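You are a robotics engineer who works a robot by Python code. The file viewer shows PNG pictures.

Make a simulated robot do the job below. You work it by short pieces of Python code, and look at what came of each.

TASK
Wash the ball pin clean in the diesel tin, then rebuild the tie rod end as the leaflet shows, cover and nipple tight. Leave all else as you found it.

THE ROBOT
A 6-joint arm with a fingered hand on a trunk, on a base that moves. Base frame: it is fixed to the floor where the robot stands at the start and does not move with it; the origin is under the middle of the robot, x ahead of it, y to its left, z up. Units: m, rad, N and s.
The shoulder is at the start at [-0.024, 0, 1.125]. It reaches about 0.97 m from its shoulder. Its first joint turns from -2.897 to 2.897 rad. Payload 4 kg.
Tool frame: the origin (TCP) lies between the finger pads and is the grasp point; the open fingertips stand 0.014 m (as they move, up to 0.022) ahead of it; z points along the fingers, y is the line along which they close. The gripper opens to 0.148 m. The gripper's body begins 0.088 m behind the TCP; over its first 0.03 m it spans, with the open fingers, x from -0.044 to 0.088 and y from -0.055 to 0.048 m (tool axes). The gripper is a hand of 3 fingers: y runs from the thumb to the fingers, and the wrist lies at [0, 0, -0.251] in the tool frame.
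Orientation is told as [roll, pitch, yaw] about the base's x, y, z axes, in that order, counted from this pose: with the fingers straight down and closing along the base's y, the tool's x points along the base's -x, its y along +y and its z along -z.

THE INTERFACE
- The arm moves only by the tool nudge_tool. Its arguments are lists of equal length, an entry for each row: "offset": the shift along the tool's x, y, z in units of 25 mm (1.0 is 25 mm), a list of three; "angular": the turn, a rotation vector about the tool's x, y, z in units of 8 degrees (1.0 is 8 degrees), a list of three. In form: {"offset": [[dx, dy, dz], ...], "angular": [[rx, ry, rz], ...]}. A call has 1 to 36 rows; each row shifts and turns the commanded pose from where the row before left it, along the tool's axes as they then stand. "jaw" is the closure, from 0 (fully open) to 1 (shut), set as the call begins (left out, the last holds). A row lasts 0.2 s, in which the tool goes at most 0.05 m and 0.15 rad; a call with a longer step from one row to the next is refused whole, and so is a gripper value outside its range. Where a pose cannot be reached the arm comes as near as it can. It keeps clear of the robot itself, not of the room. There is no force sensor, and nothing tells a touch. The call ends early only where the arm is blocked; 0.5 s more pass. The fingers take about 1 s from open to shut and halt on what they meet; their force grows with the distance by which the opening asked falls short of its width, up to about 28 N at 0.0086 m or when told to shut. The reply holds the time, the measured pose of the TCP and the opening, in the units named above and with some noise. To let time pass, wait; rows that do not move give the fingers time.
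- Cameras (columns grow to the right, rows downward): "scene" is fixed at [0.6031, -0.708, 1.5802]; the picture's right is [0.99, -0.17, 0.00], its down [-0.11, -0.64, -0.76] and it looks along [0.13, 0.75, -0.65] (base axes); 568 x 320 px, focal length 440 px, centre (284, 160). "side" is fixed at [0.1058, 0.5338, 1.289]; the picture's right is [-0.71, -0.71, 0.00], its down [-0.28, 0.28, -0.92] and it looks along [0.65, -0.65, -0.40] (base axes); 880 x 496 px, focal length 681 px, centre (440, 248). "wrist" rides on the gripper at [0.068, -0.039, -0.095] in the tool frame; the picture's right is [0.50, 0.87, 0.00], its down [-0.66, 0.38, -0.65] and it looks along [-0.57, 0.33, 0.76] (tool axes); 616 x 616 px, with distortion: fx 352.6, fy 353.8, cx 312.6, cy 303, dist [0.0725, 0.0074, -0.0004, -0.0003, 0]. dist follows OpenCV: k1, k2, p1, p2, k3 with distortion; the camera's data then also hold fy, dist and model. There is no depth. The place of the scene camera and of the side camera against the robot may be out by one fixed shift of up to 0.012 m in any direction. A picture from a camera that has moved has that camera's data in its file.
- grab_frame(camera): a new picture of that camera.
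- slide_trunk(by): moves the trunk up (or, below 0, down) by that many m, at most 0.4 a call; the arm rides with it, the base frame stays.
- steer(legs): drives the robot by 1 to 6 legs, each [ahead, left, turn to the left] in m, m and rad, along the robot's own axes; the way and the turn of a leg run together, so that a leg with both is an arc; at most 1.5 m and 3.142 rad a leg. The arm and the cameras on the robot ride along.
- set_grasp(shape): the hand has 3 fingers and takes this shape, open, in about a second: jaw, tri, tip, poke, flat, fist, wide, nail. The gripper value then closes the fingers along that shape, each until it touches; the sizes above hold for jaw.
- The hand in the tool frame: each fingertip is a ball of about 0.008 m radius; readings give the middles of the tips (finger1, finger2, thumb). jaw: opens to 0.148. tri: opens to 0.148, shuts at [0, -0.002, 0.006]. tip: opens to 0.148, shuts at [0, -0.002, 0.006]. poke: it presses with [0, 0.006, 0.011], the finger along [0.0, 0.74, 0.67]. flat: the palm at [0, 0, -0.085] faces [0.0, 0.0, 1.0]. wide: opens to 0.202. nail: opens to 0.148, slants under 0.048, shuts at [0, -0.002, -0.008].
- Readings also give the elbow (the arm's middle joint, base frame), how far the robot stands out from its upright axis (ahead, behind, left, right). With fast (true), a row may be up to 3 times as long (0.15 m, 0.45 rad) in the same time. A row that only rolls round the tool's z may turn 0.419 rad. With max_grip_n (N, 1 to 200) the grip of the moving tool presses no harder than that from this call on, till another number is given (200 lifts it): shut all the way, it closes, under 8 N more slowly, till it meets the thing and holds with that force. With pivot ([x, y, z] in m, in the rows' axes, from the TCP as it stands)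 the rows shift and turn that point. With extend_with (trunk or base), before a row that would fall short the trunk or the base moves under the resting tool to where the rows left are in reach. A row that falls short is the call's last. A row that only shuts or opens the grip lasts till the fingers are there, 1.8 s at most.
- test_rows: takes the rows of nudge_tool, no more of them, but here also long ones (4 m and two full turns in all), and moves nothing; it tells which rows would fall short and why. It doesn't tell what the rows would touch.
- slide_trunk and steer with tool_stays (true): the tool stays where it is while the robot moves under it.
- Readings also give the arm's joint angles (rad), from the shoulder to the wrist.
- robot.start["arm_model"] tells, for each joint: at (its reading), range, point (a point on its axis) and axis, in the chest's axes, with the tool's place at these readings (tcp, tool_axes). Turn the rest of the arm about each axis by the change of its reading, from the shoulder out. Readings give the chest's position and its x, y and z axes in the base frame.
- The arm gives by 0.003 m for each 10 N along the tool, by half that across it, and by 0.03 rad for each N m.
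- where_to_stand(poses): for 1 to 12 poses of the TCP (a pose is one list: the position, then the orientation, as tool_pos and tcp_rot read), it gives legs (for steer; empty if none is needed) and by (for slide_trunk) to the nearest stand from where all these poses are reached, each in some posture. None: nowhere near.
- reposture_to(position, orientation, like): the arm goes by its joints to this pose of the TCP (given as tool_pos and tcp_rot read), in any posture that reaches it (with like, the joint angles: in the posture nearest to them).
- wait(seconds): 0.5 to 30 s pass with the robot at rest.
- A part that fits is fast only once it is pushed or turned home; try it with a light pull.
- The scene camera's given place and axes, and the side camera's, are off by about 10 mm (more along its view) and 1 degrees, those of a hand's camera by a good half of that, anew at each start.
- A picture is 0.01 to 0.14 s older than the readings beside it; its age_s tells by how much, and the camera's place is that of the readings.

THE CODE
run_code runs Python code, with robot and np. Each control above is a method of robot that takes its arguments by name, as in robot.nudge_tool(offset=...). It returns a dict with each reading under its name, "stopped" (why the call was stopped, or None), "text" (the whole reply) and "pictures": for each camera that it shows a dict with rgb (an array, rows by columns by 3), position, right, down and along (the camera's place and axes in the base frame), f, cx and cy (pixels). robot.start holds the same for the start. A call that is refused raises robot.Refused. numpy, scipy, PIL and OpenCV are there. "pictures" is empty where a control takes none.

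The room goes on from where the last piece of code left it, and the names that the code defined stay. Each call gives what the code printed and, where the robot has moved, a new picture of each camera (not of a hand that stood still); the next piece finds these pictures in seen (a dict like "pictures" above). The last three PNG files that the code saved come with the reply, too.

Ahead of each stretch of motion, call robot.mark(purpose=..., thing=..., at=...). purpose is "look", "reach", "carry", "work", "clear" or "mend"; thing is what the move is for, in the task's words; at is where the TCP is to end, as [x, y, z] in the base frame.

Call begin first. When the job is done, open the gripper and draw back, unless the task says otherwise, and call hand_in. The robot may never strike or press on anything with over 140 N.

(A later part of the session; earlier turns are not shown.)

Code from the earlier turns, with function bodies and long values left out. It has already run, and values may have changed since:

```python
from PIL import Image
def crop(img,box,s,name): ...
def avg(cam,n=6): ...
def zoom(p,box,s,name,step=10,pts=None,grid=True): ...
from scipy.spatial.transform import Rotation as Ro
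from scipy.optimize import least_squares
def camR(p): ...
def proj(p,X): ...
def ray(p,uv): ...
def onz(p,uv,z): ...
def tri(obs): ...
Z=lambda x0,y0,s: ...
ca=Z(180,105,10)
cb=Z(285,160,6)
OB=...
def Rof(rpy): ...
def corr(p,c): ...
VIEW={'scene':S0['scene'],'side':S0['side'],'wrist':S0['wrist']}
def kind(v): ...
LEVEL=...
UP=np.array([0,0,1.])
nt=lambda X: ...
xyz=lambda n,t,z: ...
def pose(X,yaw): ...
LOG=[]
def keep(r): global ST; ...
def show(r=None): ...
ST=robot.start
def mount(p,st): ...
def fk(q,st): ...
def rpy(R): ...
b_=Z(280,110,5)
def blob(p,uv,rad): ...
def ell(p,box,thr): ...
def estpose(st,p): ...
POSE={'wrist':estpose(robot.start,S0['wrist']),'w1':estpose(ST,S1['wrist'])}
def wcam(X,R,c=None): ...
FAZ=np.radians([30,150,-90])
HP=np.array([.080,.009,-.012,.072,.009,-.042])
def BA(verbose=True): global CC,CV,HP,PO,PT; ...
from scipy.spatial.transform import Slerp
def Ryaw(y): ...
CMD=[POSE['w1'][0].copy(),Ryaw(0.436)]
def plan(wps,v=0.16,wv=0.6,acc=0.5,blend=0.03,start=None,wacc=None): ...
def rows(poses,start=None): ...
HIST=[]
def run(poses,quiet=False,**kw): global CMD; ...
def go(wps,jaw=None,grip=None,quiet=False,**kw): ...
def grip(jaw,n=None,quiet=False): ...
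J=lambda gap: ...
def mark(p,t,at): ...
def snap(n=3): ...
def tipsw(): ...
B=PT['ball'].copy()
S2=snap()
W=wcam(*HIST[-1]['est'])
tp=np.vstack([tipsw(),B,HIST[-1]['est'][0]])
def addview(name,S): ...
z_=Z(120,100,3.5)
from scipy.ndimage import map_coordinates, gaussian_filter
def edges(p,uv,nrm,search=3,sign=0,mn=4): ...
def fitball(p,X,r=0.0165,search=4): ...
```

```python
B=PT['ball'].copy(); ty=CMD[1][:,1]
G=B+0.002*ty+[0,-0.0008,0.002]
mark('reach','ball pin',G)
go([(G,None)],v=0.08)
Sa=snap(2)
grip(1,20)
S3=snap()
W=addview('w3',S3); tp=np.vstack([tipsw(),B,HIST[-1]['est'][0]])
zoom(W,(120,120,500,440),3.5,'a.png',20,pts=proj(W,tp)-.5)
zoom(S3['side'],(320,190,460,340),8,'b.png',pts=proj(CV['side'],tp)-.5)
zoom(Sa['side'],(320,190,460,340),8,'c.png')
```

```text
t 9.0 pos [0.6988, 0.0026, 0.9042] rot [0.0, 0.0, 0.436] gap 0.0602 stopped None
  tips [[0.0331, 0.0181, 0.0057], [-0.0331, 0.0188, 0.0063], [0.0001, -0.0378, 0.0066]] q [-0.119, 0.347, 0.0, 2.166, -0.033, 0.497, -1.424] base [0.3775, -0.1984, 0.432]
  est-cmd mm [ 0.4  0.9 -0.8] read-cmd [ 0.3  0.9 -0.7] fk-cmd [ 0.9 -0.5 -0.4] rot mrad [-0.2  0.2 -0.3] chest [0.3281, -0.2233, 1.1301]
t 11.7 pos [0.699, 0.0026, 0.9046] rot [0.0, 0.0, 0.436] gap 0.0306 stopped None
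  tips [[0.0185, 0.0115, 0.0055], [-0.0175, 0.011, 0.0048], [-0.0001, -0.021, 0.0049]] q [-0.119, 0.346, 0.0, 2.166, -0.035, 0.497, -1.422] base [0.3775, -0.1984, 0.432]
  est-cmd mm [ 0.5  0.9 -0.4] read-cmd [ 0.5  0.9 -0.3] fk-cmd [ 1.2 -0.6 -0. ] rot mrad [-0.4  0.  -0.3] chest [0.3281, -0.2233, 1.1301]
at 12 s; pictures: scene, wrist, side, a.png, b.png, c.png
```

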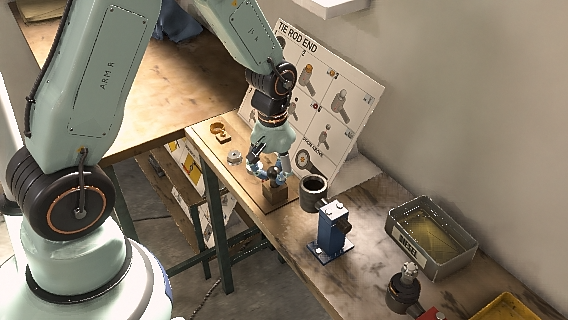

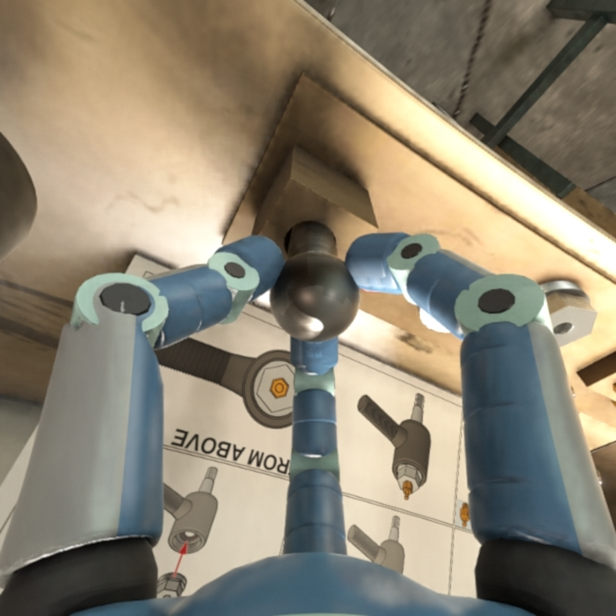

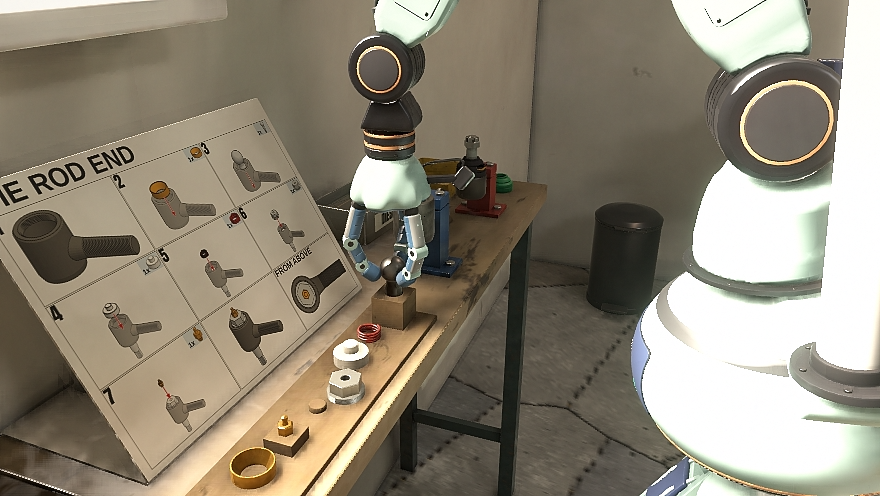

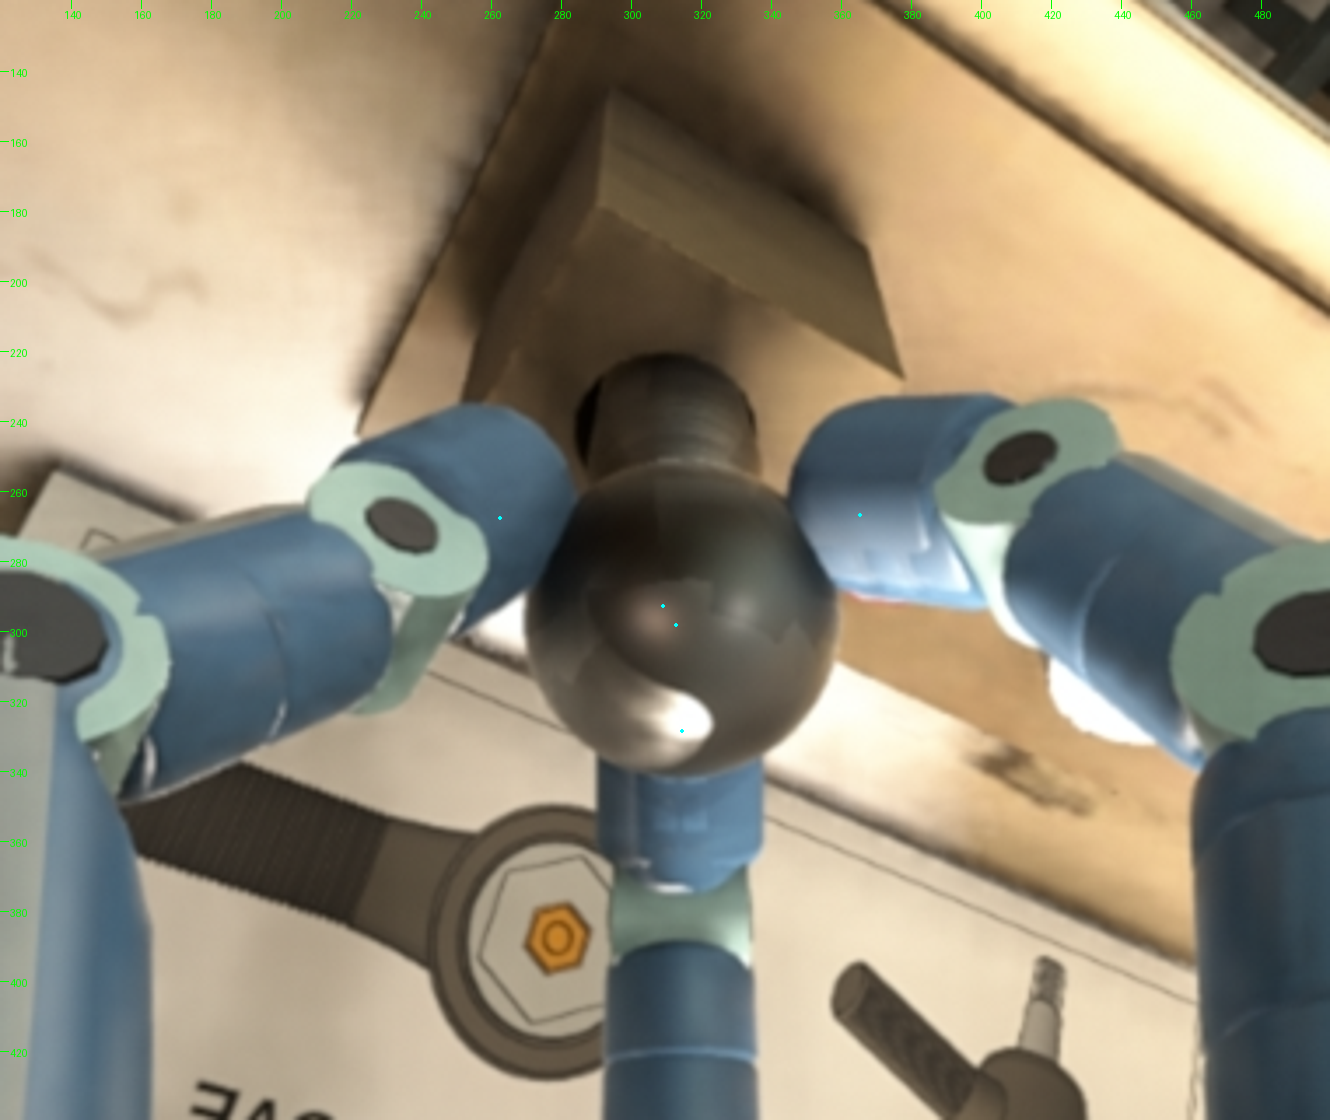

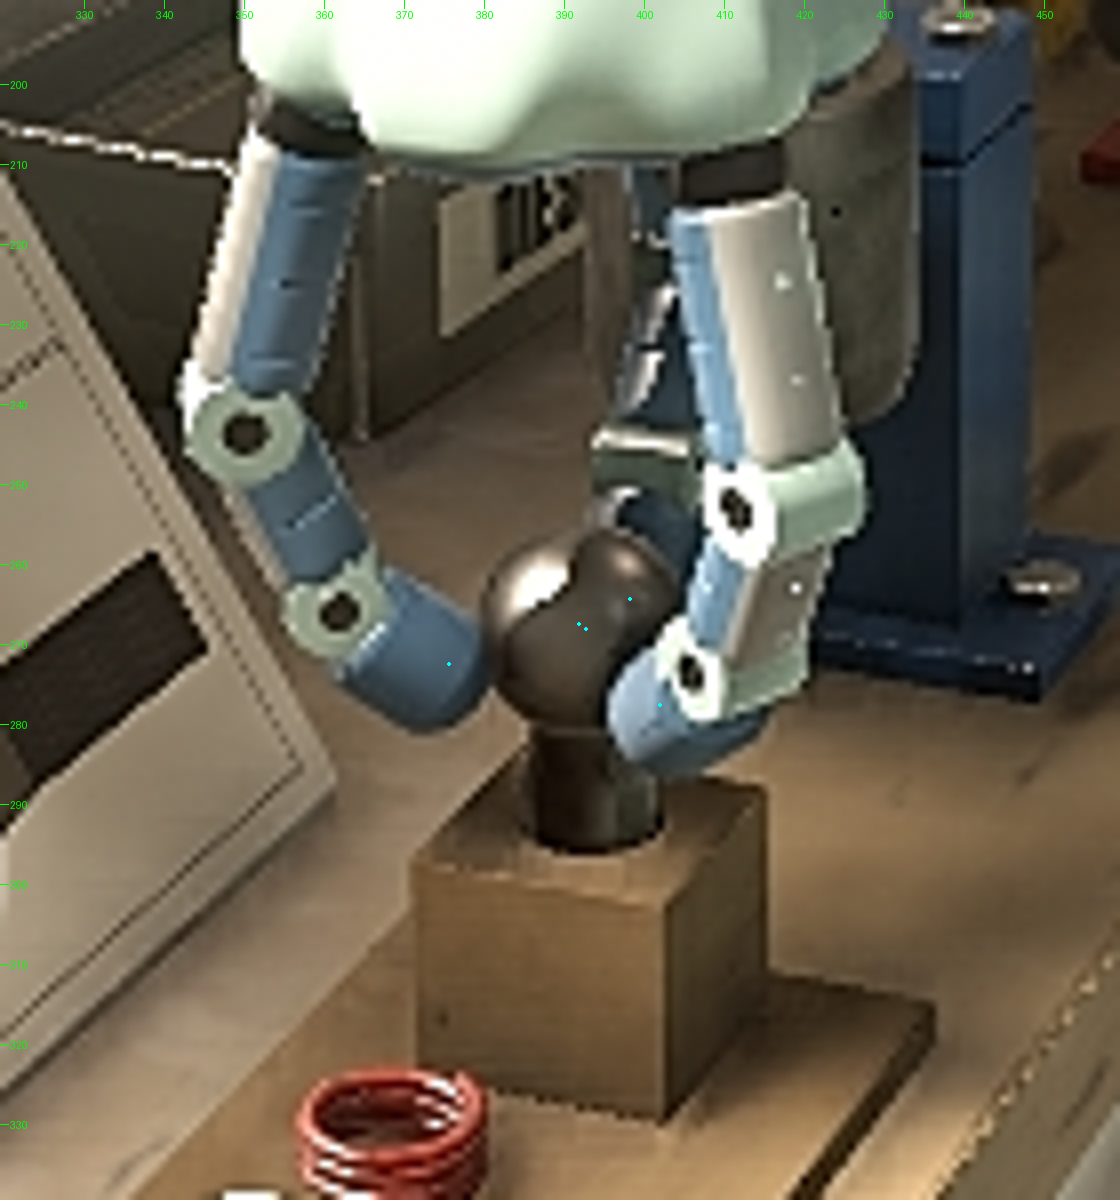

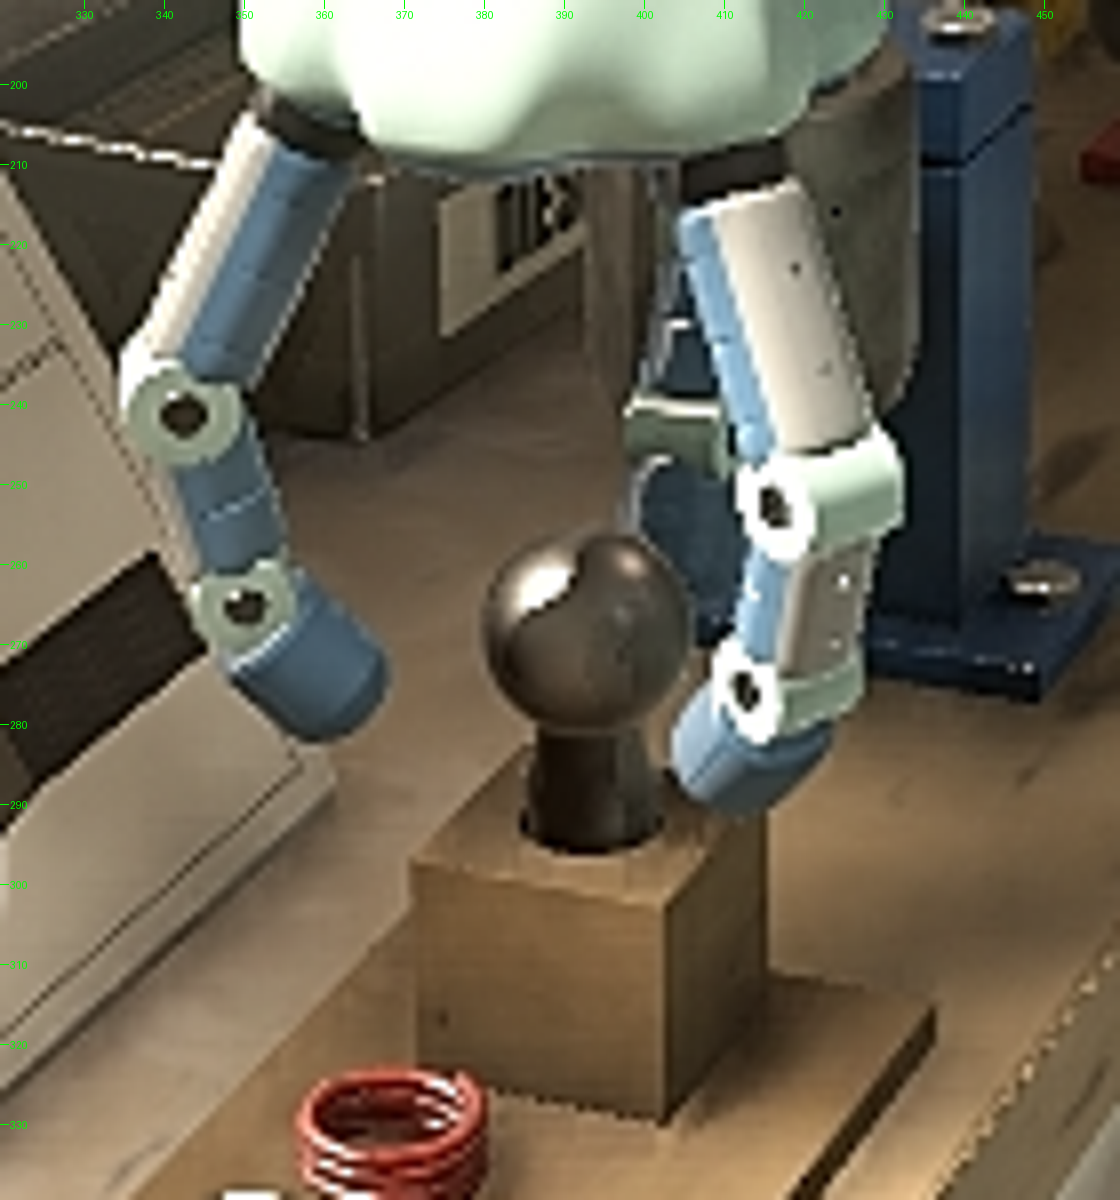

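```python
k_=Z(320,190,8)
def hubpos(cam,uv,X,R,fi,h=0.0082):
    e=R@np.array([np.cos(FAZ[fi]),np.sin(FAZ[fi]),0]); s=R@np.array([-np.sin(FAZ[fi]),np.cos(FAZ[fi]),0])
    sg=np.sign((cam['position']-X)@s); d=ray(cam,uv); t=((X+sg*h*s-cam['position'])@s)/(d@s); P_=cam['position']+t*d-X
    return np.array([P_@e,P_@R[:,2]])
Xa,Ra=HIST[-2]['est']; Xb,Rb=HIST[-1]['est']
print('open',HP)
for nm,S,X,R,uvA,uvB,tip in (('60',Sa,Xa,Ra,k_(242,608),k_(183,415),(0.038,0.0062)),('grasp',S3,Xb,Rb,k_(339,614),k_(245,433),(0.021,0.005))):
    A=hubpos(CV['side'],blob(S['side'],uvA,4),X,R,1); Bh=hubpos(CV['side'],blob(S['side'],uvB,4),X,R,1,.009)
    print(nm,A,Bh,np.linalg.norm(A-Bh),[ (dz,np.linalg.norm(A+[0,dz]-tip).round(4)) for dz in(0,-.002,-.004,-.006)])
print([ (dz,np.linalg.norm(HP[[0,2]]+[0,dz]-[.082,.0057]).round(4)) for dz in(0,-.002,-.004,-.006)])
z3=Z(120,120,3.5)
print('wrist thumb',hubpos(CV['w3'],z3(402,525),Xb,Rb,2),'f1',hubpos(CV['w3'],z3(1020,457),Xb,Rb,0))
uv,r_=fitball(CV['w3'],Xb+[0,0,-.001]); uv2,r2=fitball(CV['side'],Xb+[0,0,-.001],search=2)
Xball,e=tri([(CV['w3'],uv),(CV['side'],uv2)]); print(Xball,e,r_,r2,Rb.T@(Xball-Xb))
```

```text
open [ 0.078   0.0082 -0.0156  0.0665  0.0091 -0.0475]
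60 [ 0.052  -0.0112] [ 0.0598 -0.0442] 0.03395691806939122 [(0, np.float64(0.0223)), (-0.002, np.float64(0.0239)), (-0.004, np.float64(0.0256)), (-0.006, np.float64(0.0273))]
grasp [ 0.0376 -0.0088] [ 0.0508 -0.0402] 0.034044716175530926 [(0, np.float64(0.0216)), (-0.002, np.float64(0.0229)), (-0.004, np.float64(0.0244)), (-0.006, np.float64(0.0259))]
[(0, np.float64(0.0217)), (-0.002, np.float64(0.0236)), (-0.004, np.float64(0.0256)), (-0.006, np.float64(0.0276))]
wrist thumb [ 0.0319 -0.0139] f1 [ 0.0389 -0.0091]
[0.6979 0.0025 0.9034] [array([ 0.9, -2.4]), array([-0.6, -0.5])] 0.016519996723861532 0.015935263291769305 [0.001  0.0004 0.0011]
at 12 s; pictures: none, as the robot has not moved
```

```python
PINHOME=CMD[0].copy()
mark('carry','ball pin',xyz(0.827,0.585,0.91))
go([(CMD[0]+[0,0,0.115],None)],v=0.12,acc=0.3)
S4=snap()
W=addview('w4',S4)
zoom(W,(220,160,410,360),6,'a.png',20)
zoom(S4['side'],(350,140,440,260),10,'b.png')
zoom(S4['scene'],(240,100,310,190),12,'c.png')
```

```text
t 14.3 pos [0.6996, 0.0024, 1.0185] rot [0.0, 0.0, 0.436] gap 0.0301 stopped None
  tips [[0.0185, 0.0115, 0.0055], [-0.0175, 0.011, 0.0048], [-0.0001, -0.021, 0.0049]] q [-0.126, 0.112, 0.0, 2.084, -0.023, 0.813, -1.431] base [0.3775, -0.1984, 0.432]
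  est-cmd mm [ 1.7  0.8 -1.1] read-cmd [ 1.1  0.7 -1.4] fk-cmd [ 1.   0.5 -0.1] rot mrad [-0.7  0.1 -0.2] chest [0.3282, -0.2232, 1.1301]
at 14 s; pictures: scene, wrist, side, a.png, b.png, c.png
```

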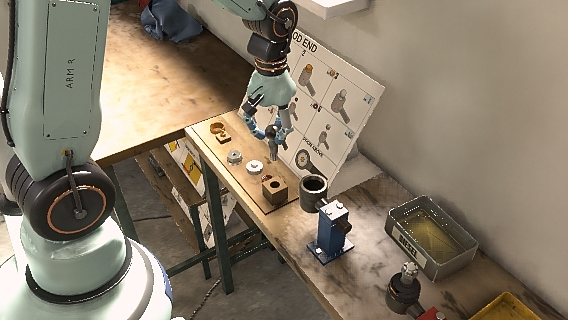

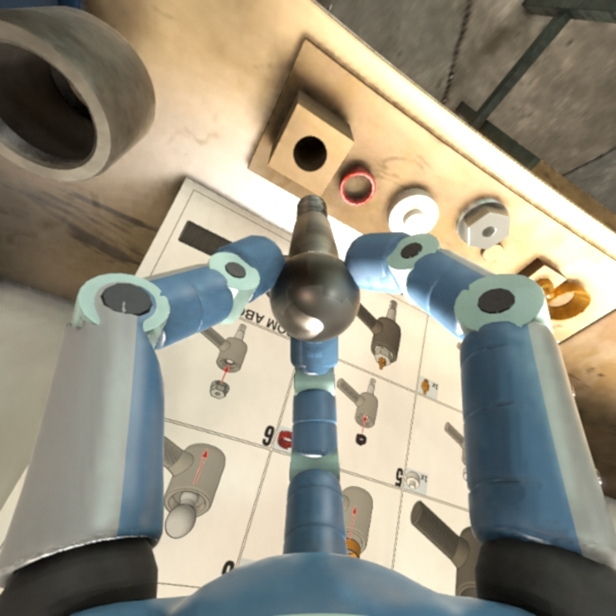

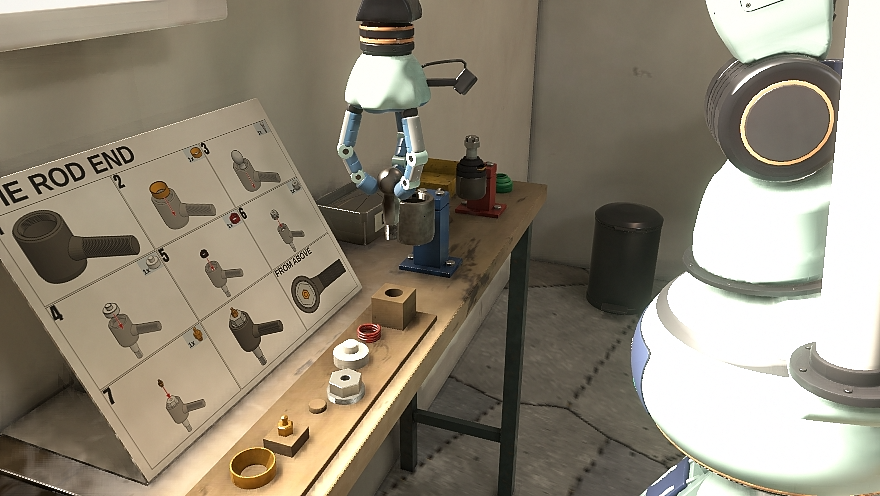

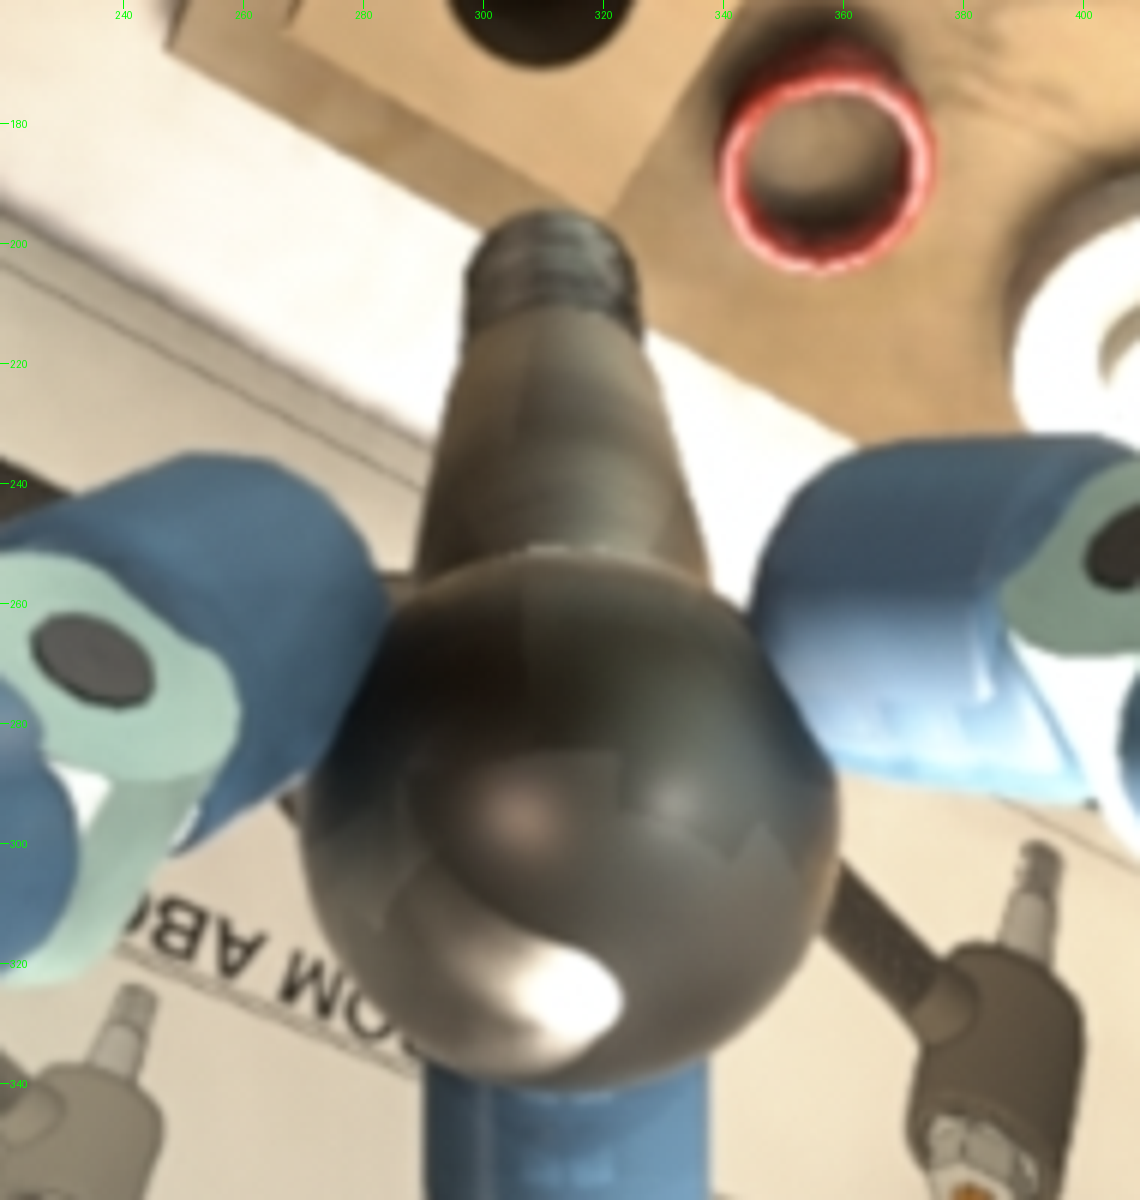

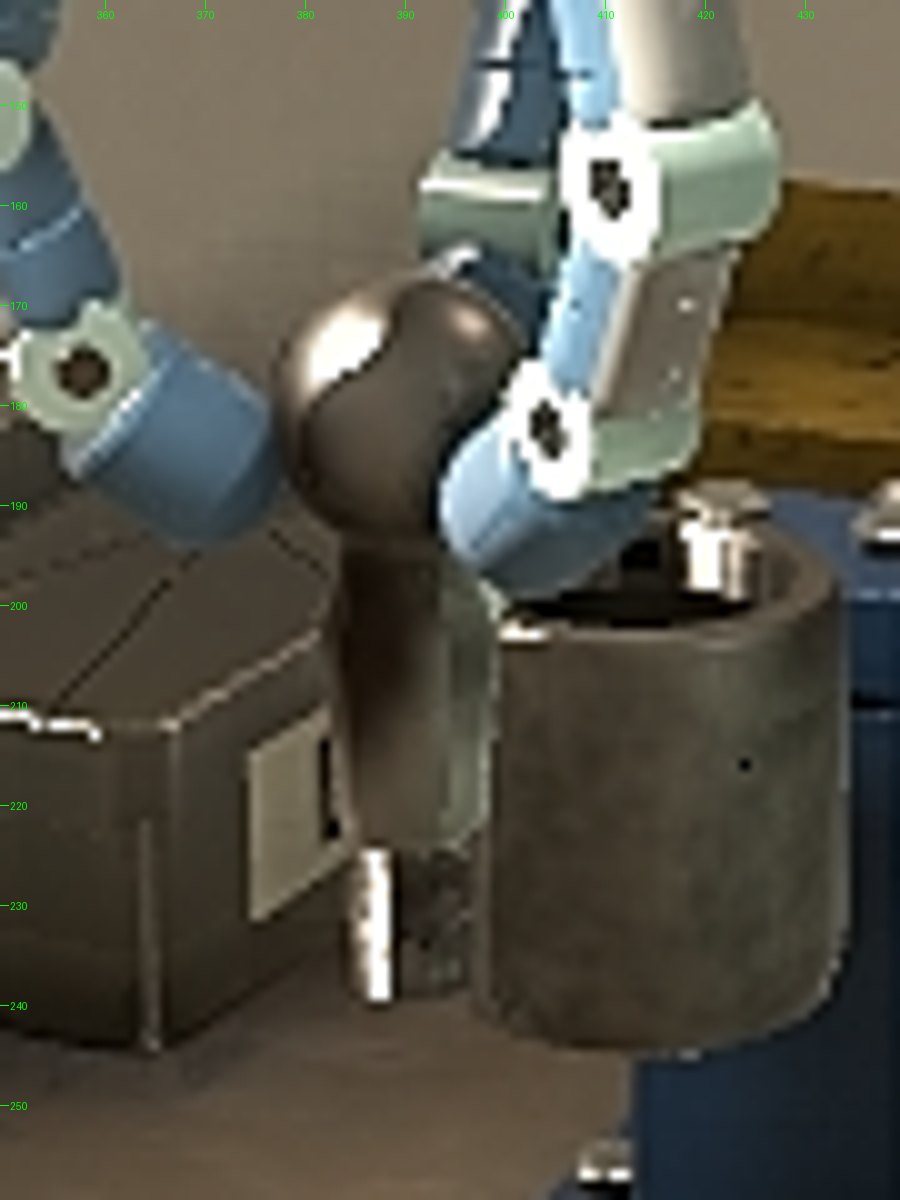

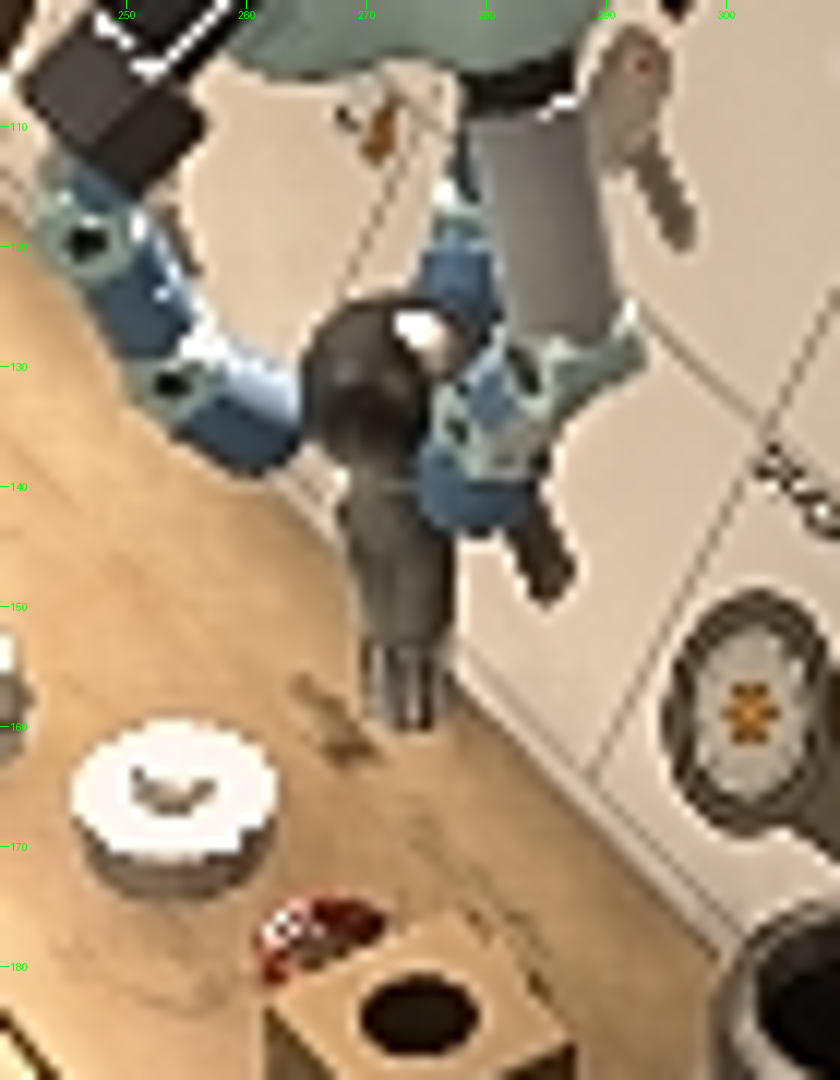

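```python
Xh,Rh=HIST[-1]['est']
uvb,_=fitball(CV['w4'],Xh+[0,0,-.001])
tipX,e=tri([(CV['side'],(391.3,237.5)),(CV['scene'],(273.9,158.3)),(CV['w4'],(311.8,207.0))]); print(tipX,e,Rh.T@(tipX-Xh),uvb)
TINC=np.array([onz(CV['scene'],uv,0.8795) for uv in (cb(626,310),cb(835,212),cb(1159,502),cb(925,633))]); print([nt(x) for x in TINC])
TC=TINC.mean(0); print(TC,nt(TC))
LIFTPOSE=CMD[0].copy()
path=plan([(xyz(0.68,0.35,1.055),None),(xyz(0.79,0.53,1.05),None),(np.r_[TC[:2],0.985],None)],v=0.18,blend=0.06)
o,a=rows(path); print(robot.test_rows(offset=o,angular=a)['text'])
run(path)
S5=snap()
W=addview('w5',S5)
zoom(W,(0,0,616,616),2.2,'a.png',50)
zoom(S5['scene'],(370,130,500,300),7,'b.png')
zoom(S5['side'],(300,110,430,260),8,'c.png')
```

```text
[0.6995 0.0022 0.9464] [array([ 0.3, -0.3]), array([0.2, 0.4]), array([1.5, 1.4])] [0.0006 0.0001 0.0724] (np.float64(314.9295589414002), np.float64(296.7325119167466))
[array([0.7843, 0.5069, 0.8795]), array([0.8815, 0.5159, 0.8795]), array([0.8677, 0.6678, 0.8795]), array([0.7645, 0.6586, 0.8795])]
[ 0.9941 -0.1908  0.8795] [0.8245 0.5873 0.8795]
every row is in reach
fingertips at the last pose, as now bent (base frame): [[0.973, -0.189, 0.979], [1.006, -0.173, 0.979], [1.003, -0.21, 0.979]]
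t 17.3 pos [0.9945, -0.1911, 0.9837] rot [0.0, 0.0, 0.436] gap 0.0305 stopped None
  tips [[0.0188, 0.0111, 0.0054], [-0.0184, 0.0104, 0.005], [-0.0001, -0.021, 0.0049]] q [0.417, 0.738, 0.0, 1.131, 0.059, 1.152, -2.009] base [0.3774, -0.1984, 0.432]
  est-cmd mm [-0.2  0.4 -1. ] read-cmd [ 0.4 -0.3 -1.3] fk-cmd [ 0.2 -0.4 -0.2] rot mrad [ 0.4  0.2 -0.5] chest [0.3281, -0.2232, 1.1301]
at 17 s; pictures: scene, wrist, side, a.png, b.png, c.png
```

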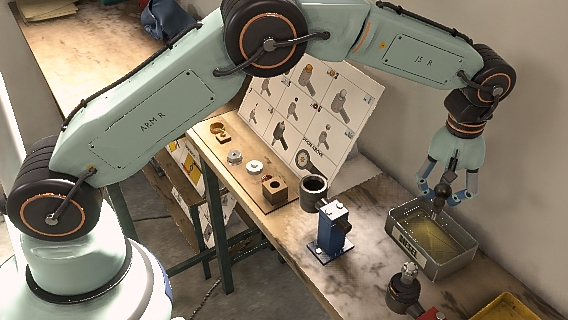

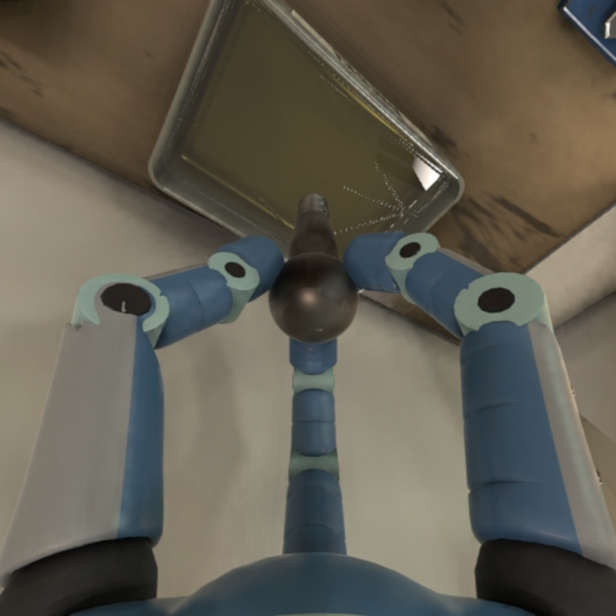

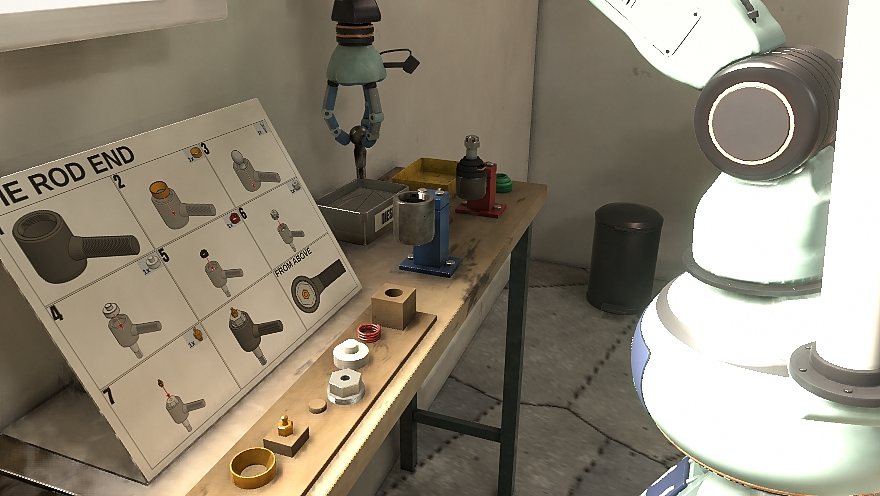

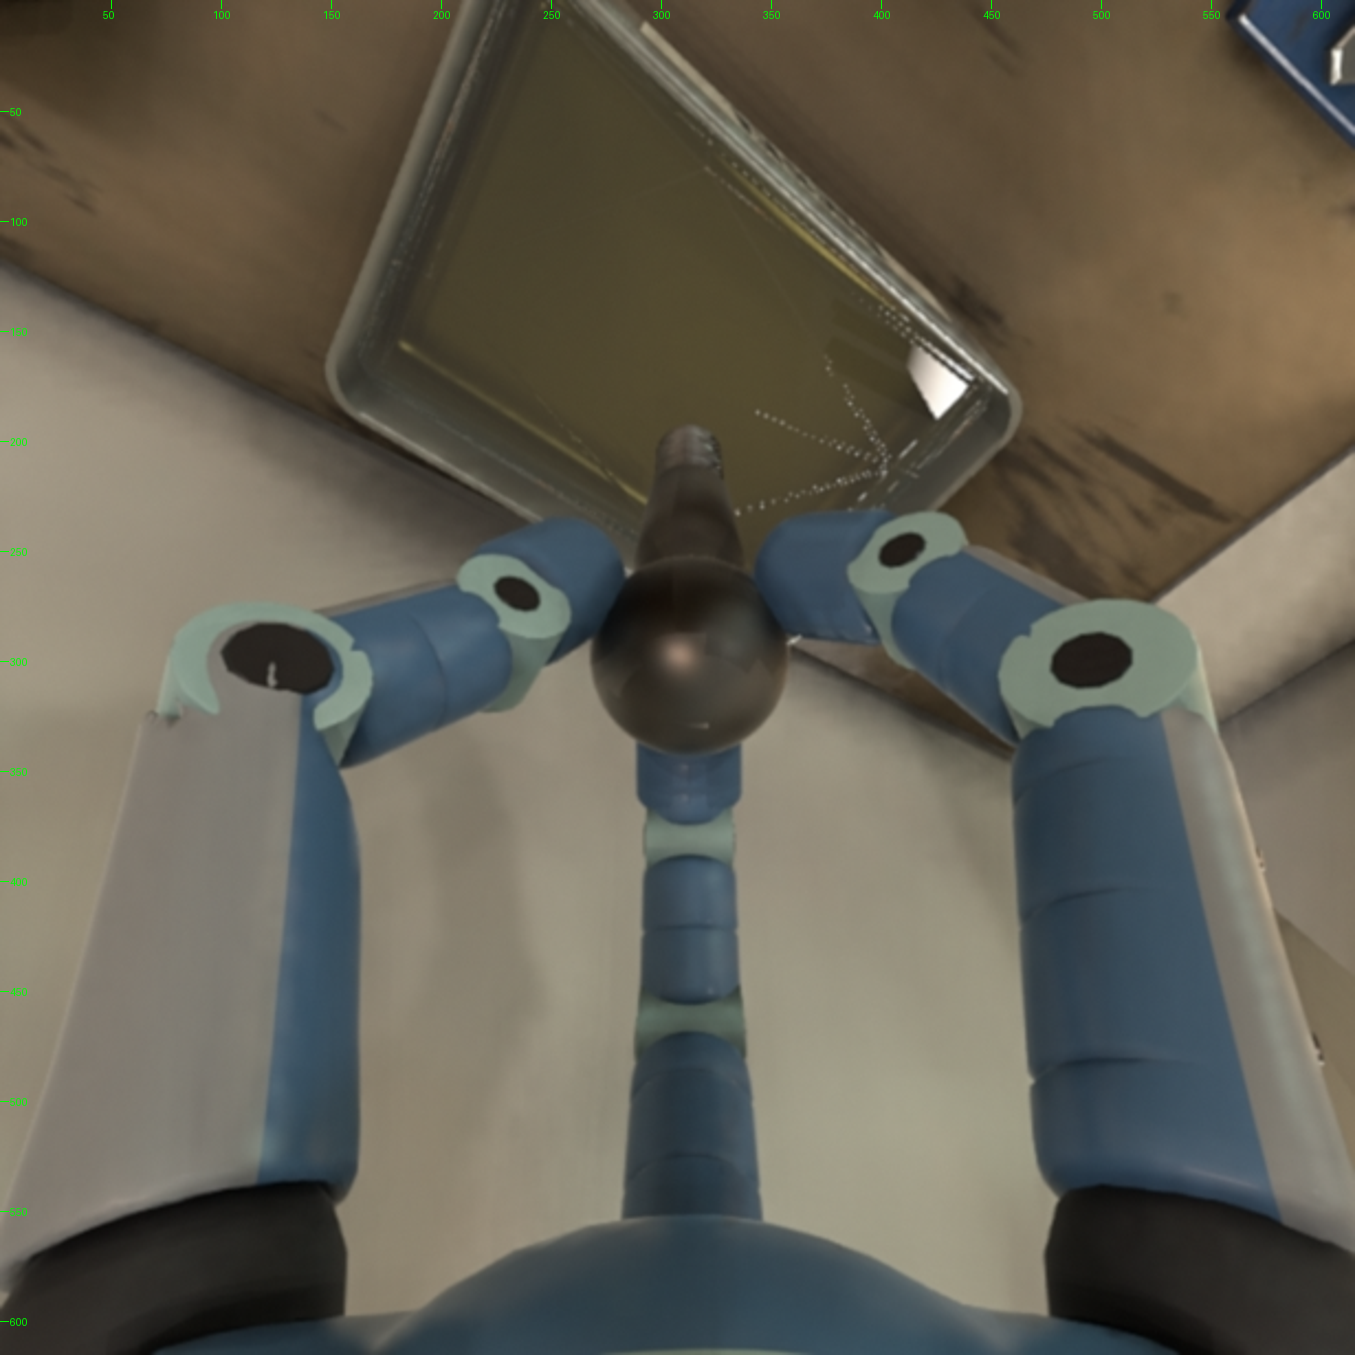

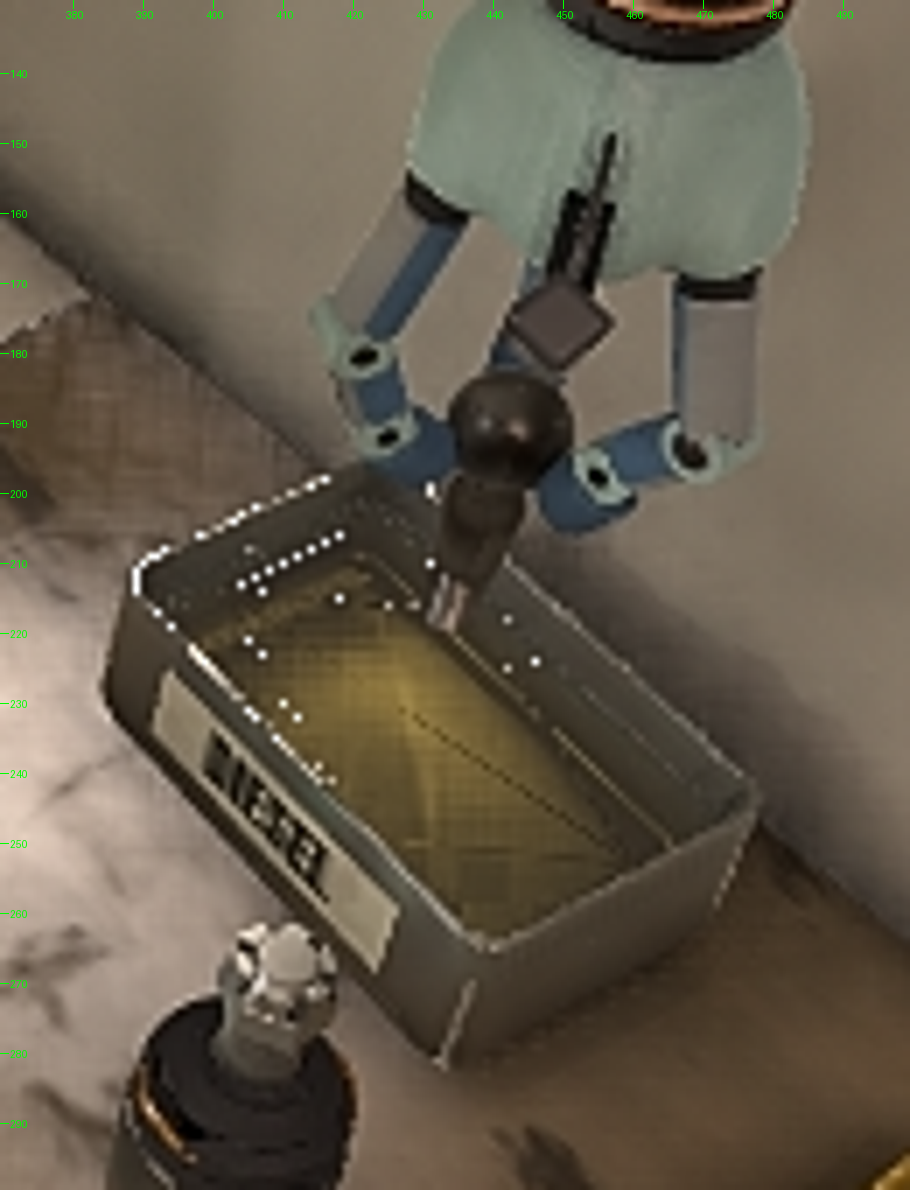

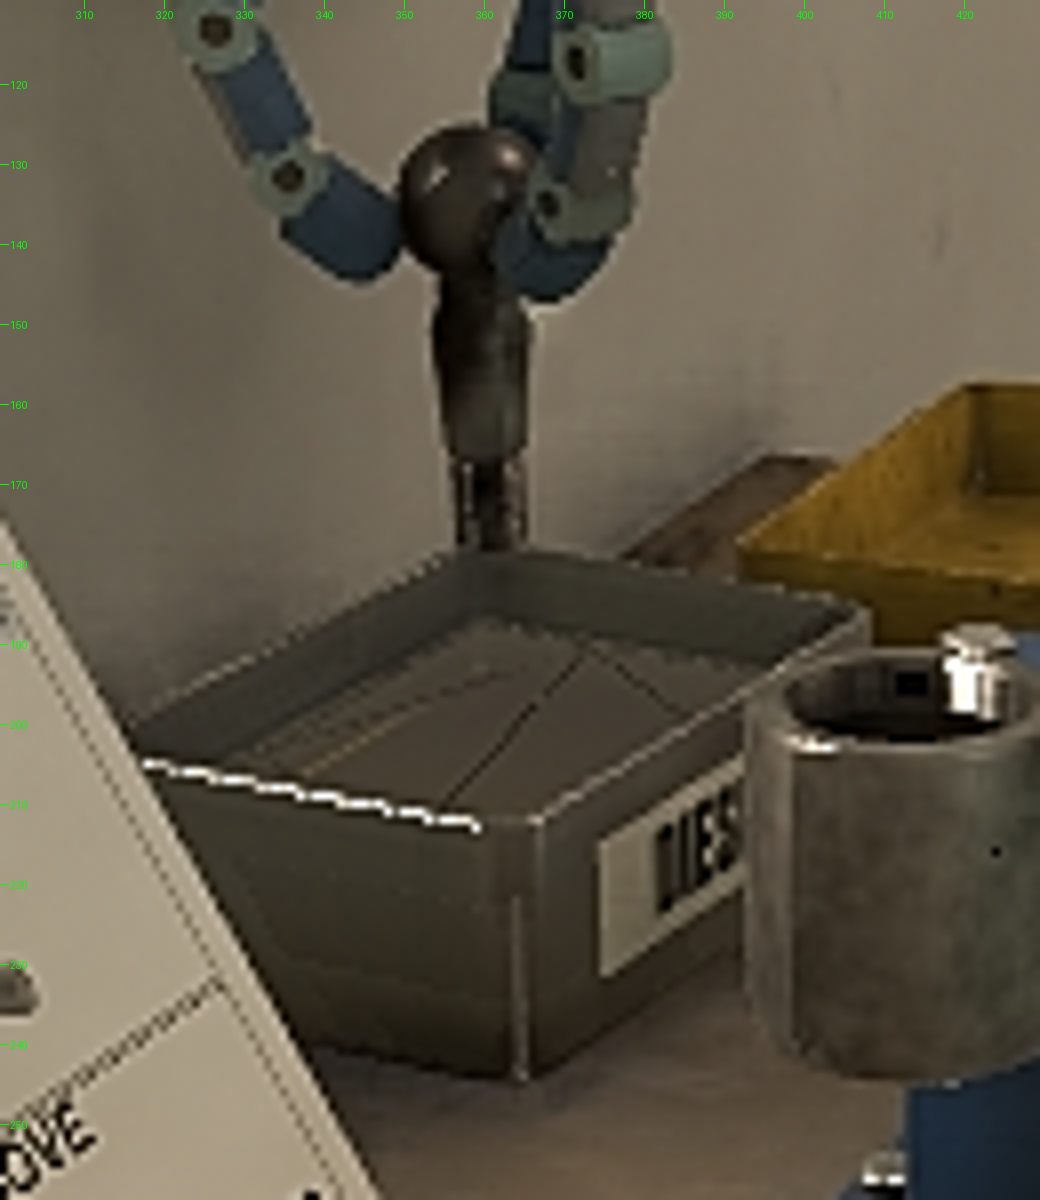

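```python
LA=(TINC[2]+TINC[3]-TINC[0]-TINC[1]); LA/=np.linalg.norm(LA); SA=np.cross(UP,LA)
D0=np.r_[TC[:2],0.907]
mark('work','ball pin',D0)
go([(D0,None)],v=0.12)
Sd0=snap(2)
def swish(ncyc,amp=0.04,per=8):
    k=np.arange(1,ncyc*per+1); env=np.minimum(1,np.minimum(k,ncyc*per-k+1)/2+.1)
    return [(D0+LA*amp*np.sin(2*np.pi*i/per)*e,CMD[1]) for i,e in zip(k,env)]
run(swish(4))
Sd1=snap(2)
def pair(A,Bq,cam,box,s,name,gain=1.6):
    ims=[np.clip(x[cam]['rgb'][box[1]:box[3],box[0]:box[2]]*gain,0,255).astype(np.uint8) for x in ([A]+(Bq if isinstance(Bq,list) else [Bq]))]
    im=Image.fromarray(np.hstack(ims)); im.resize((int(im.width*s),int(im.height*s)),Image.BICUBIC).save(name)
pair(Sd0,Sd1,'wrist',(240,170,390,360),4.5,'a.png')
pair(Sd0,Sd1,'side',(330,150,400,220),9,'b.png')
pair(Sd0,Sd1,'scene',(400,185,470,265),9,'c.png')
```

```text
t 18.8 pos [0.9942, -0.189, 0.9048] rot [0.0, 0.0, 0.436] gap 0.0305 stopped None
  tips [[0.0188, 0.0111, 0.0054], [-0.0184, 0.0104, 0.005], [-0.0001, -0.021, 0.0049]] q [0.41, 0.834, 0.0, 1.183, 0.063, 1.004, -2.011] base [0.3774, -0.1984, 0.432]
  est-cmd mm [-0.1  1.1 -1.4] read-cmd [ 0.1  1.8 -2.2] fk-cmd [ 0.3 -0.2 -0.6] rot mrad [-0.3  0.4 -0.4] chest [0.3283, -0.2232, 1.1301]
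t 25.6 pos [0.9941, -0.1927, 0.906] rot [0.001, 0.0, 0.436] gap 0.0305 stopped None
  tips [[0.0188, 0.0111, 0.0054], [-0.0184, 0.0104, 0.005], [-0.0001, -0.021, 0.0049]] q [0.412, 0.833, 0.0, 1.185, 0.065, 1.004, -2.014] base [0.3775, -0.1984, 0.432]
  est-cmd mm [ 0.1 -0.8 -1.1] read-cmd [-0.  -1.9 -1. ] fk-cmd [-0.4 -1.1 -0.5] rot mrad [ 1.   0.2 -1. ] chest [0.3282, -0.2233, 1.1301]
at 26 s; pictures: scene, wrist, side, a.png, b.png, c.png
```

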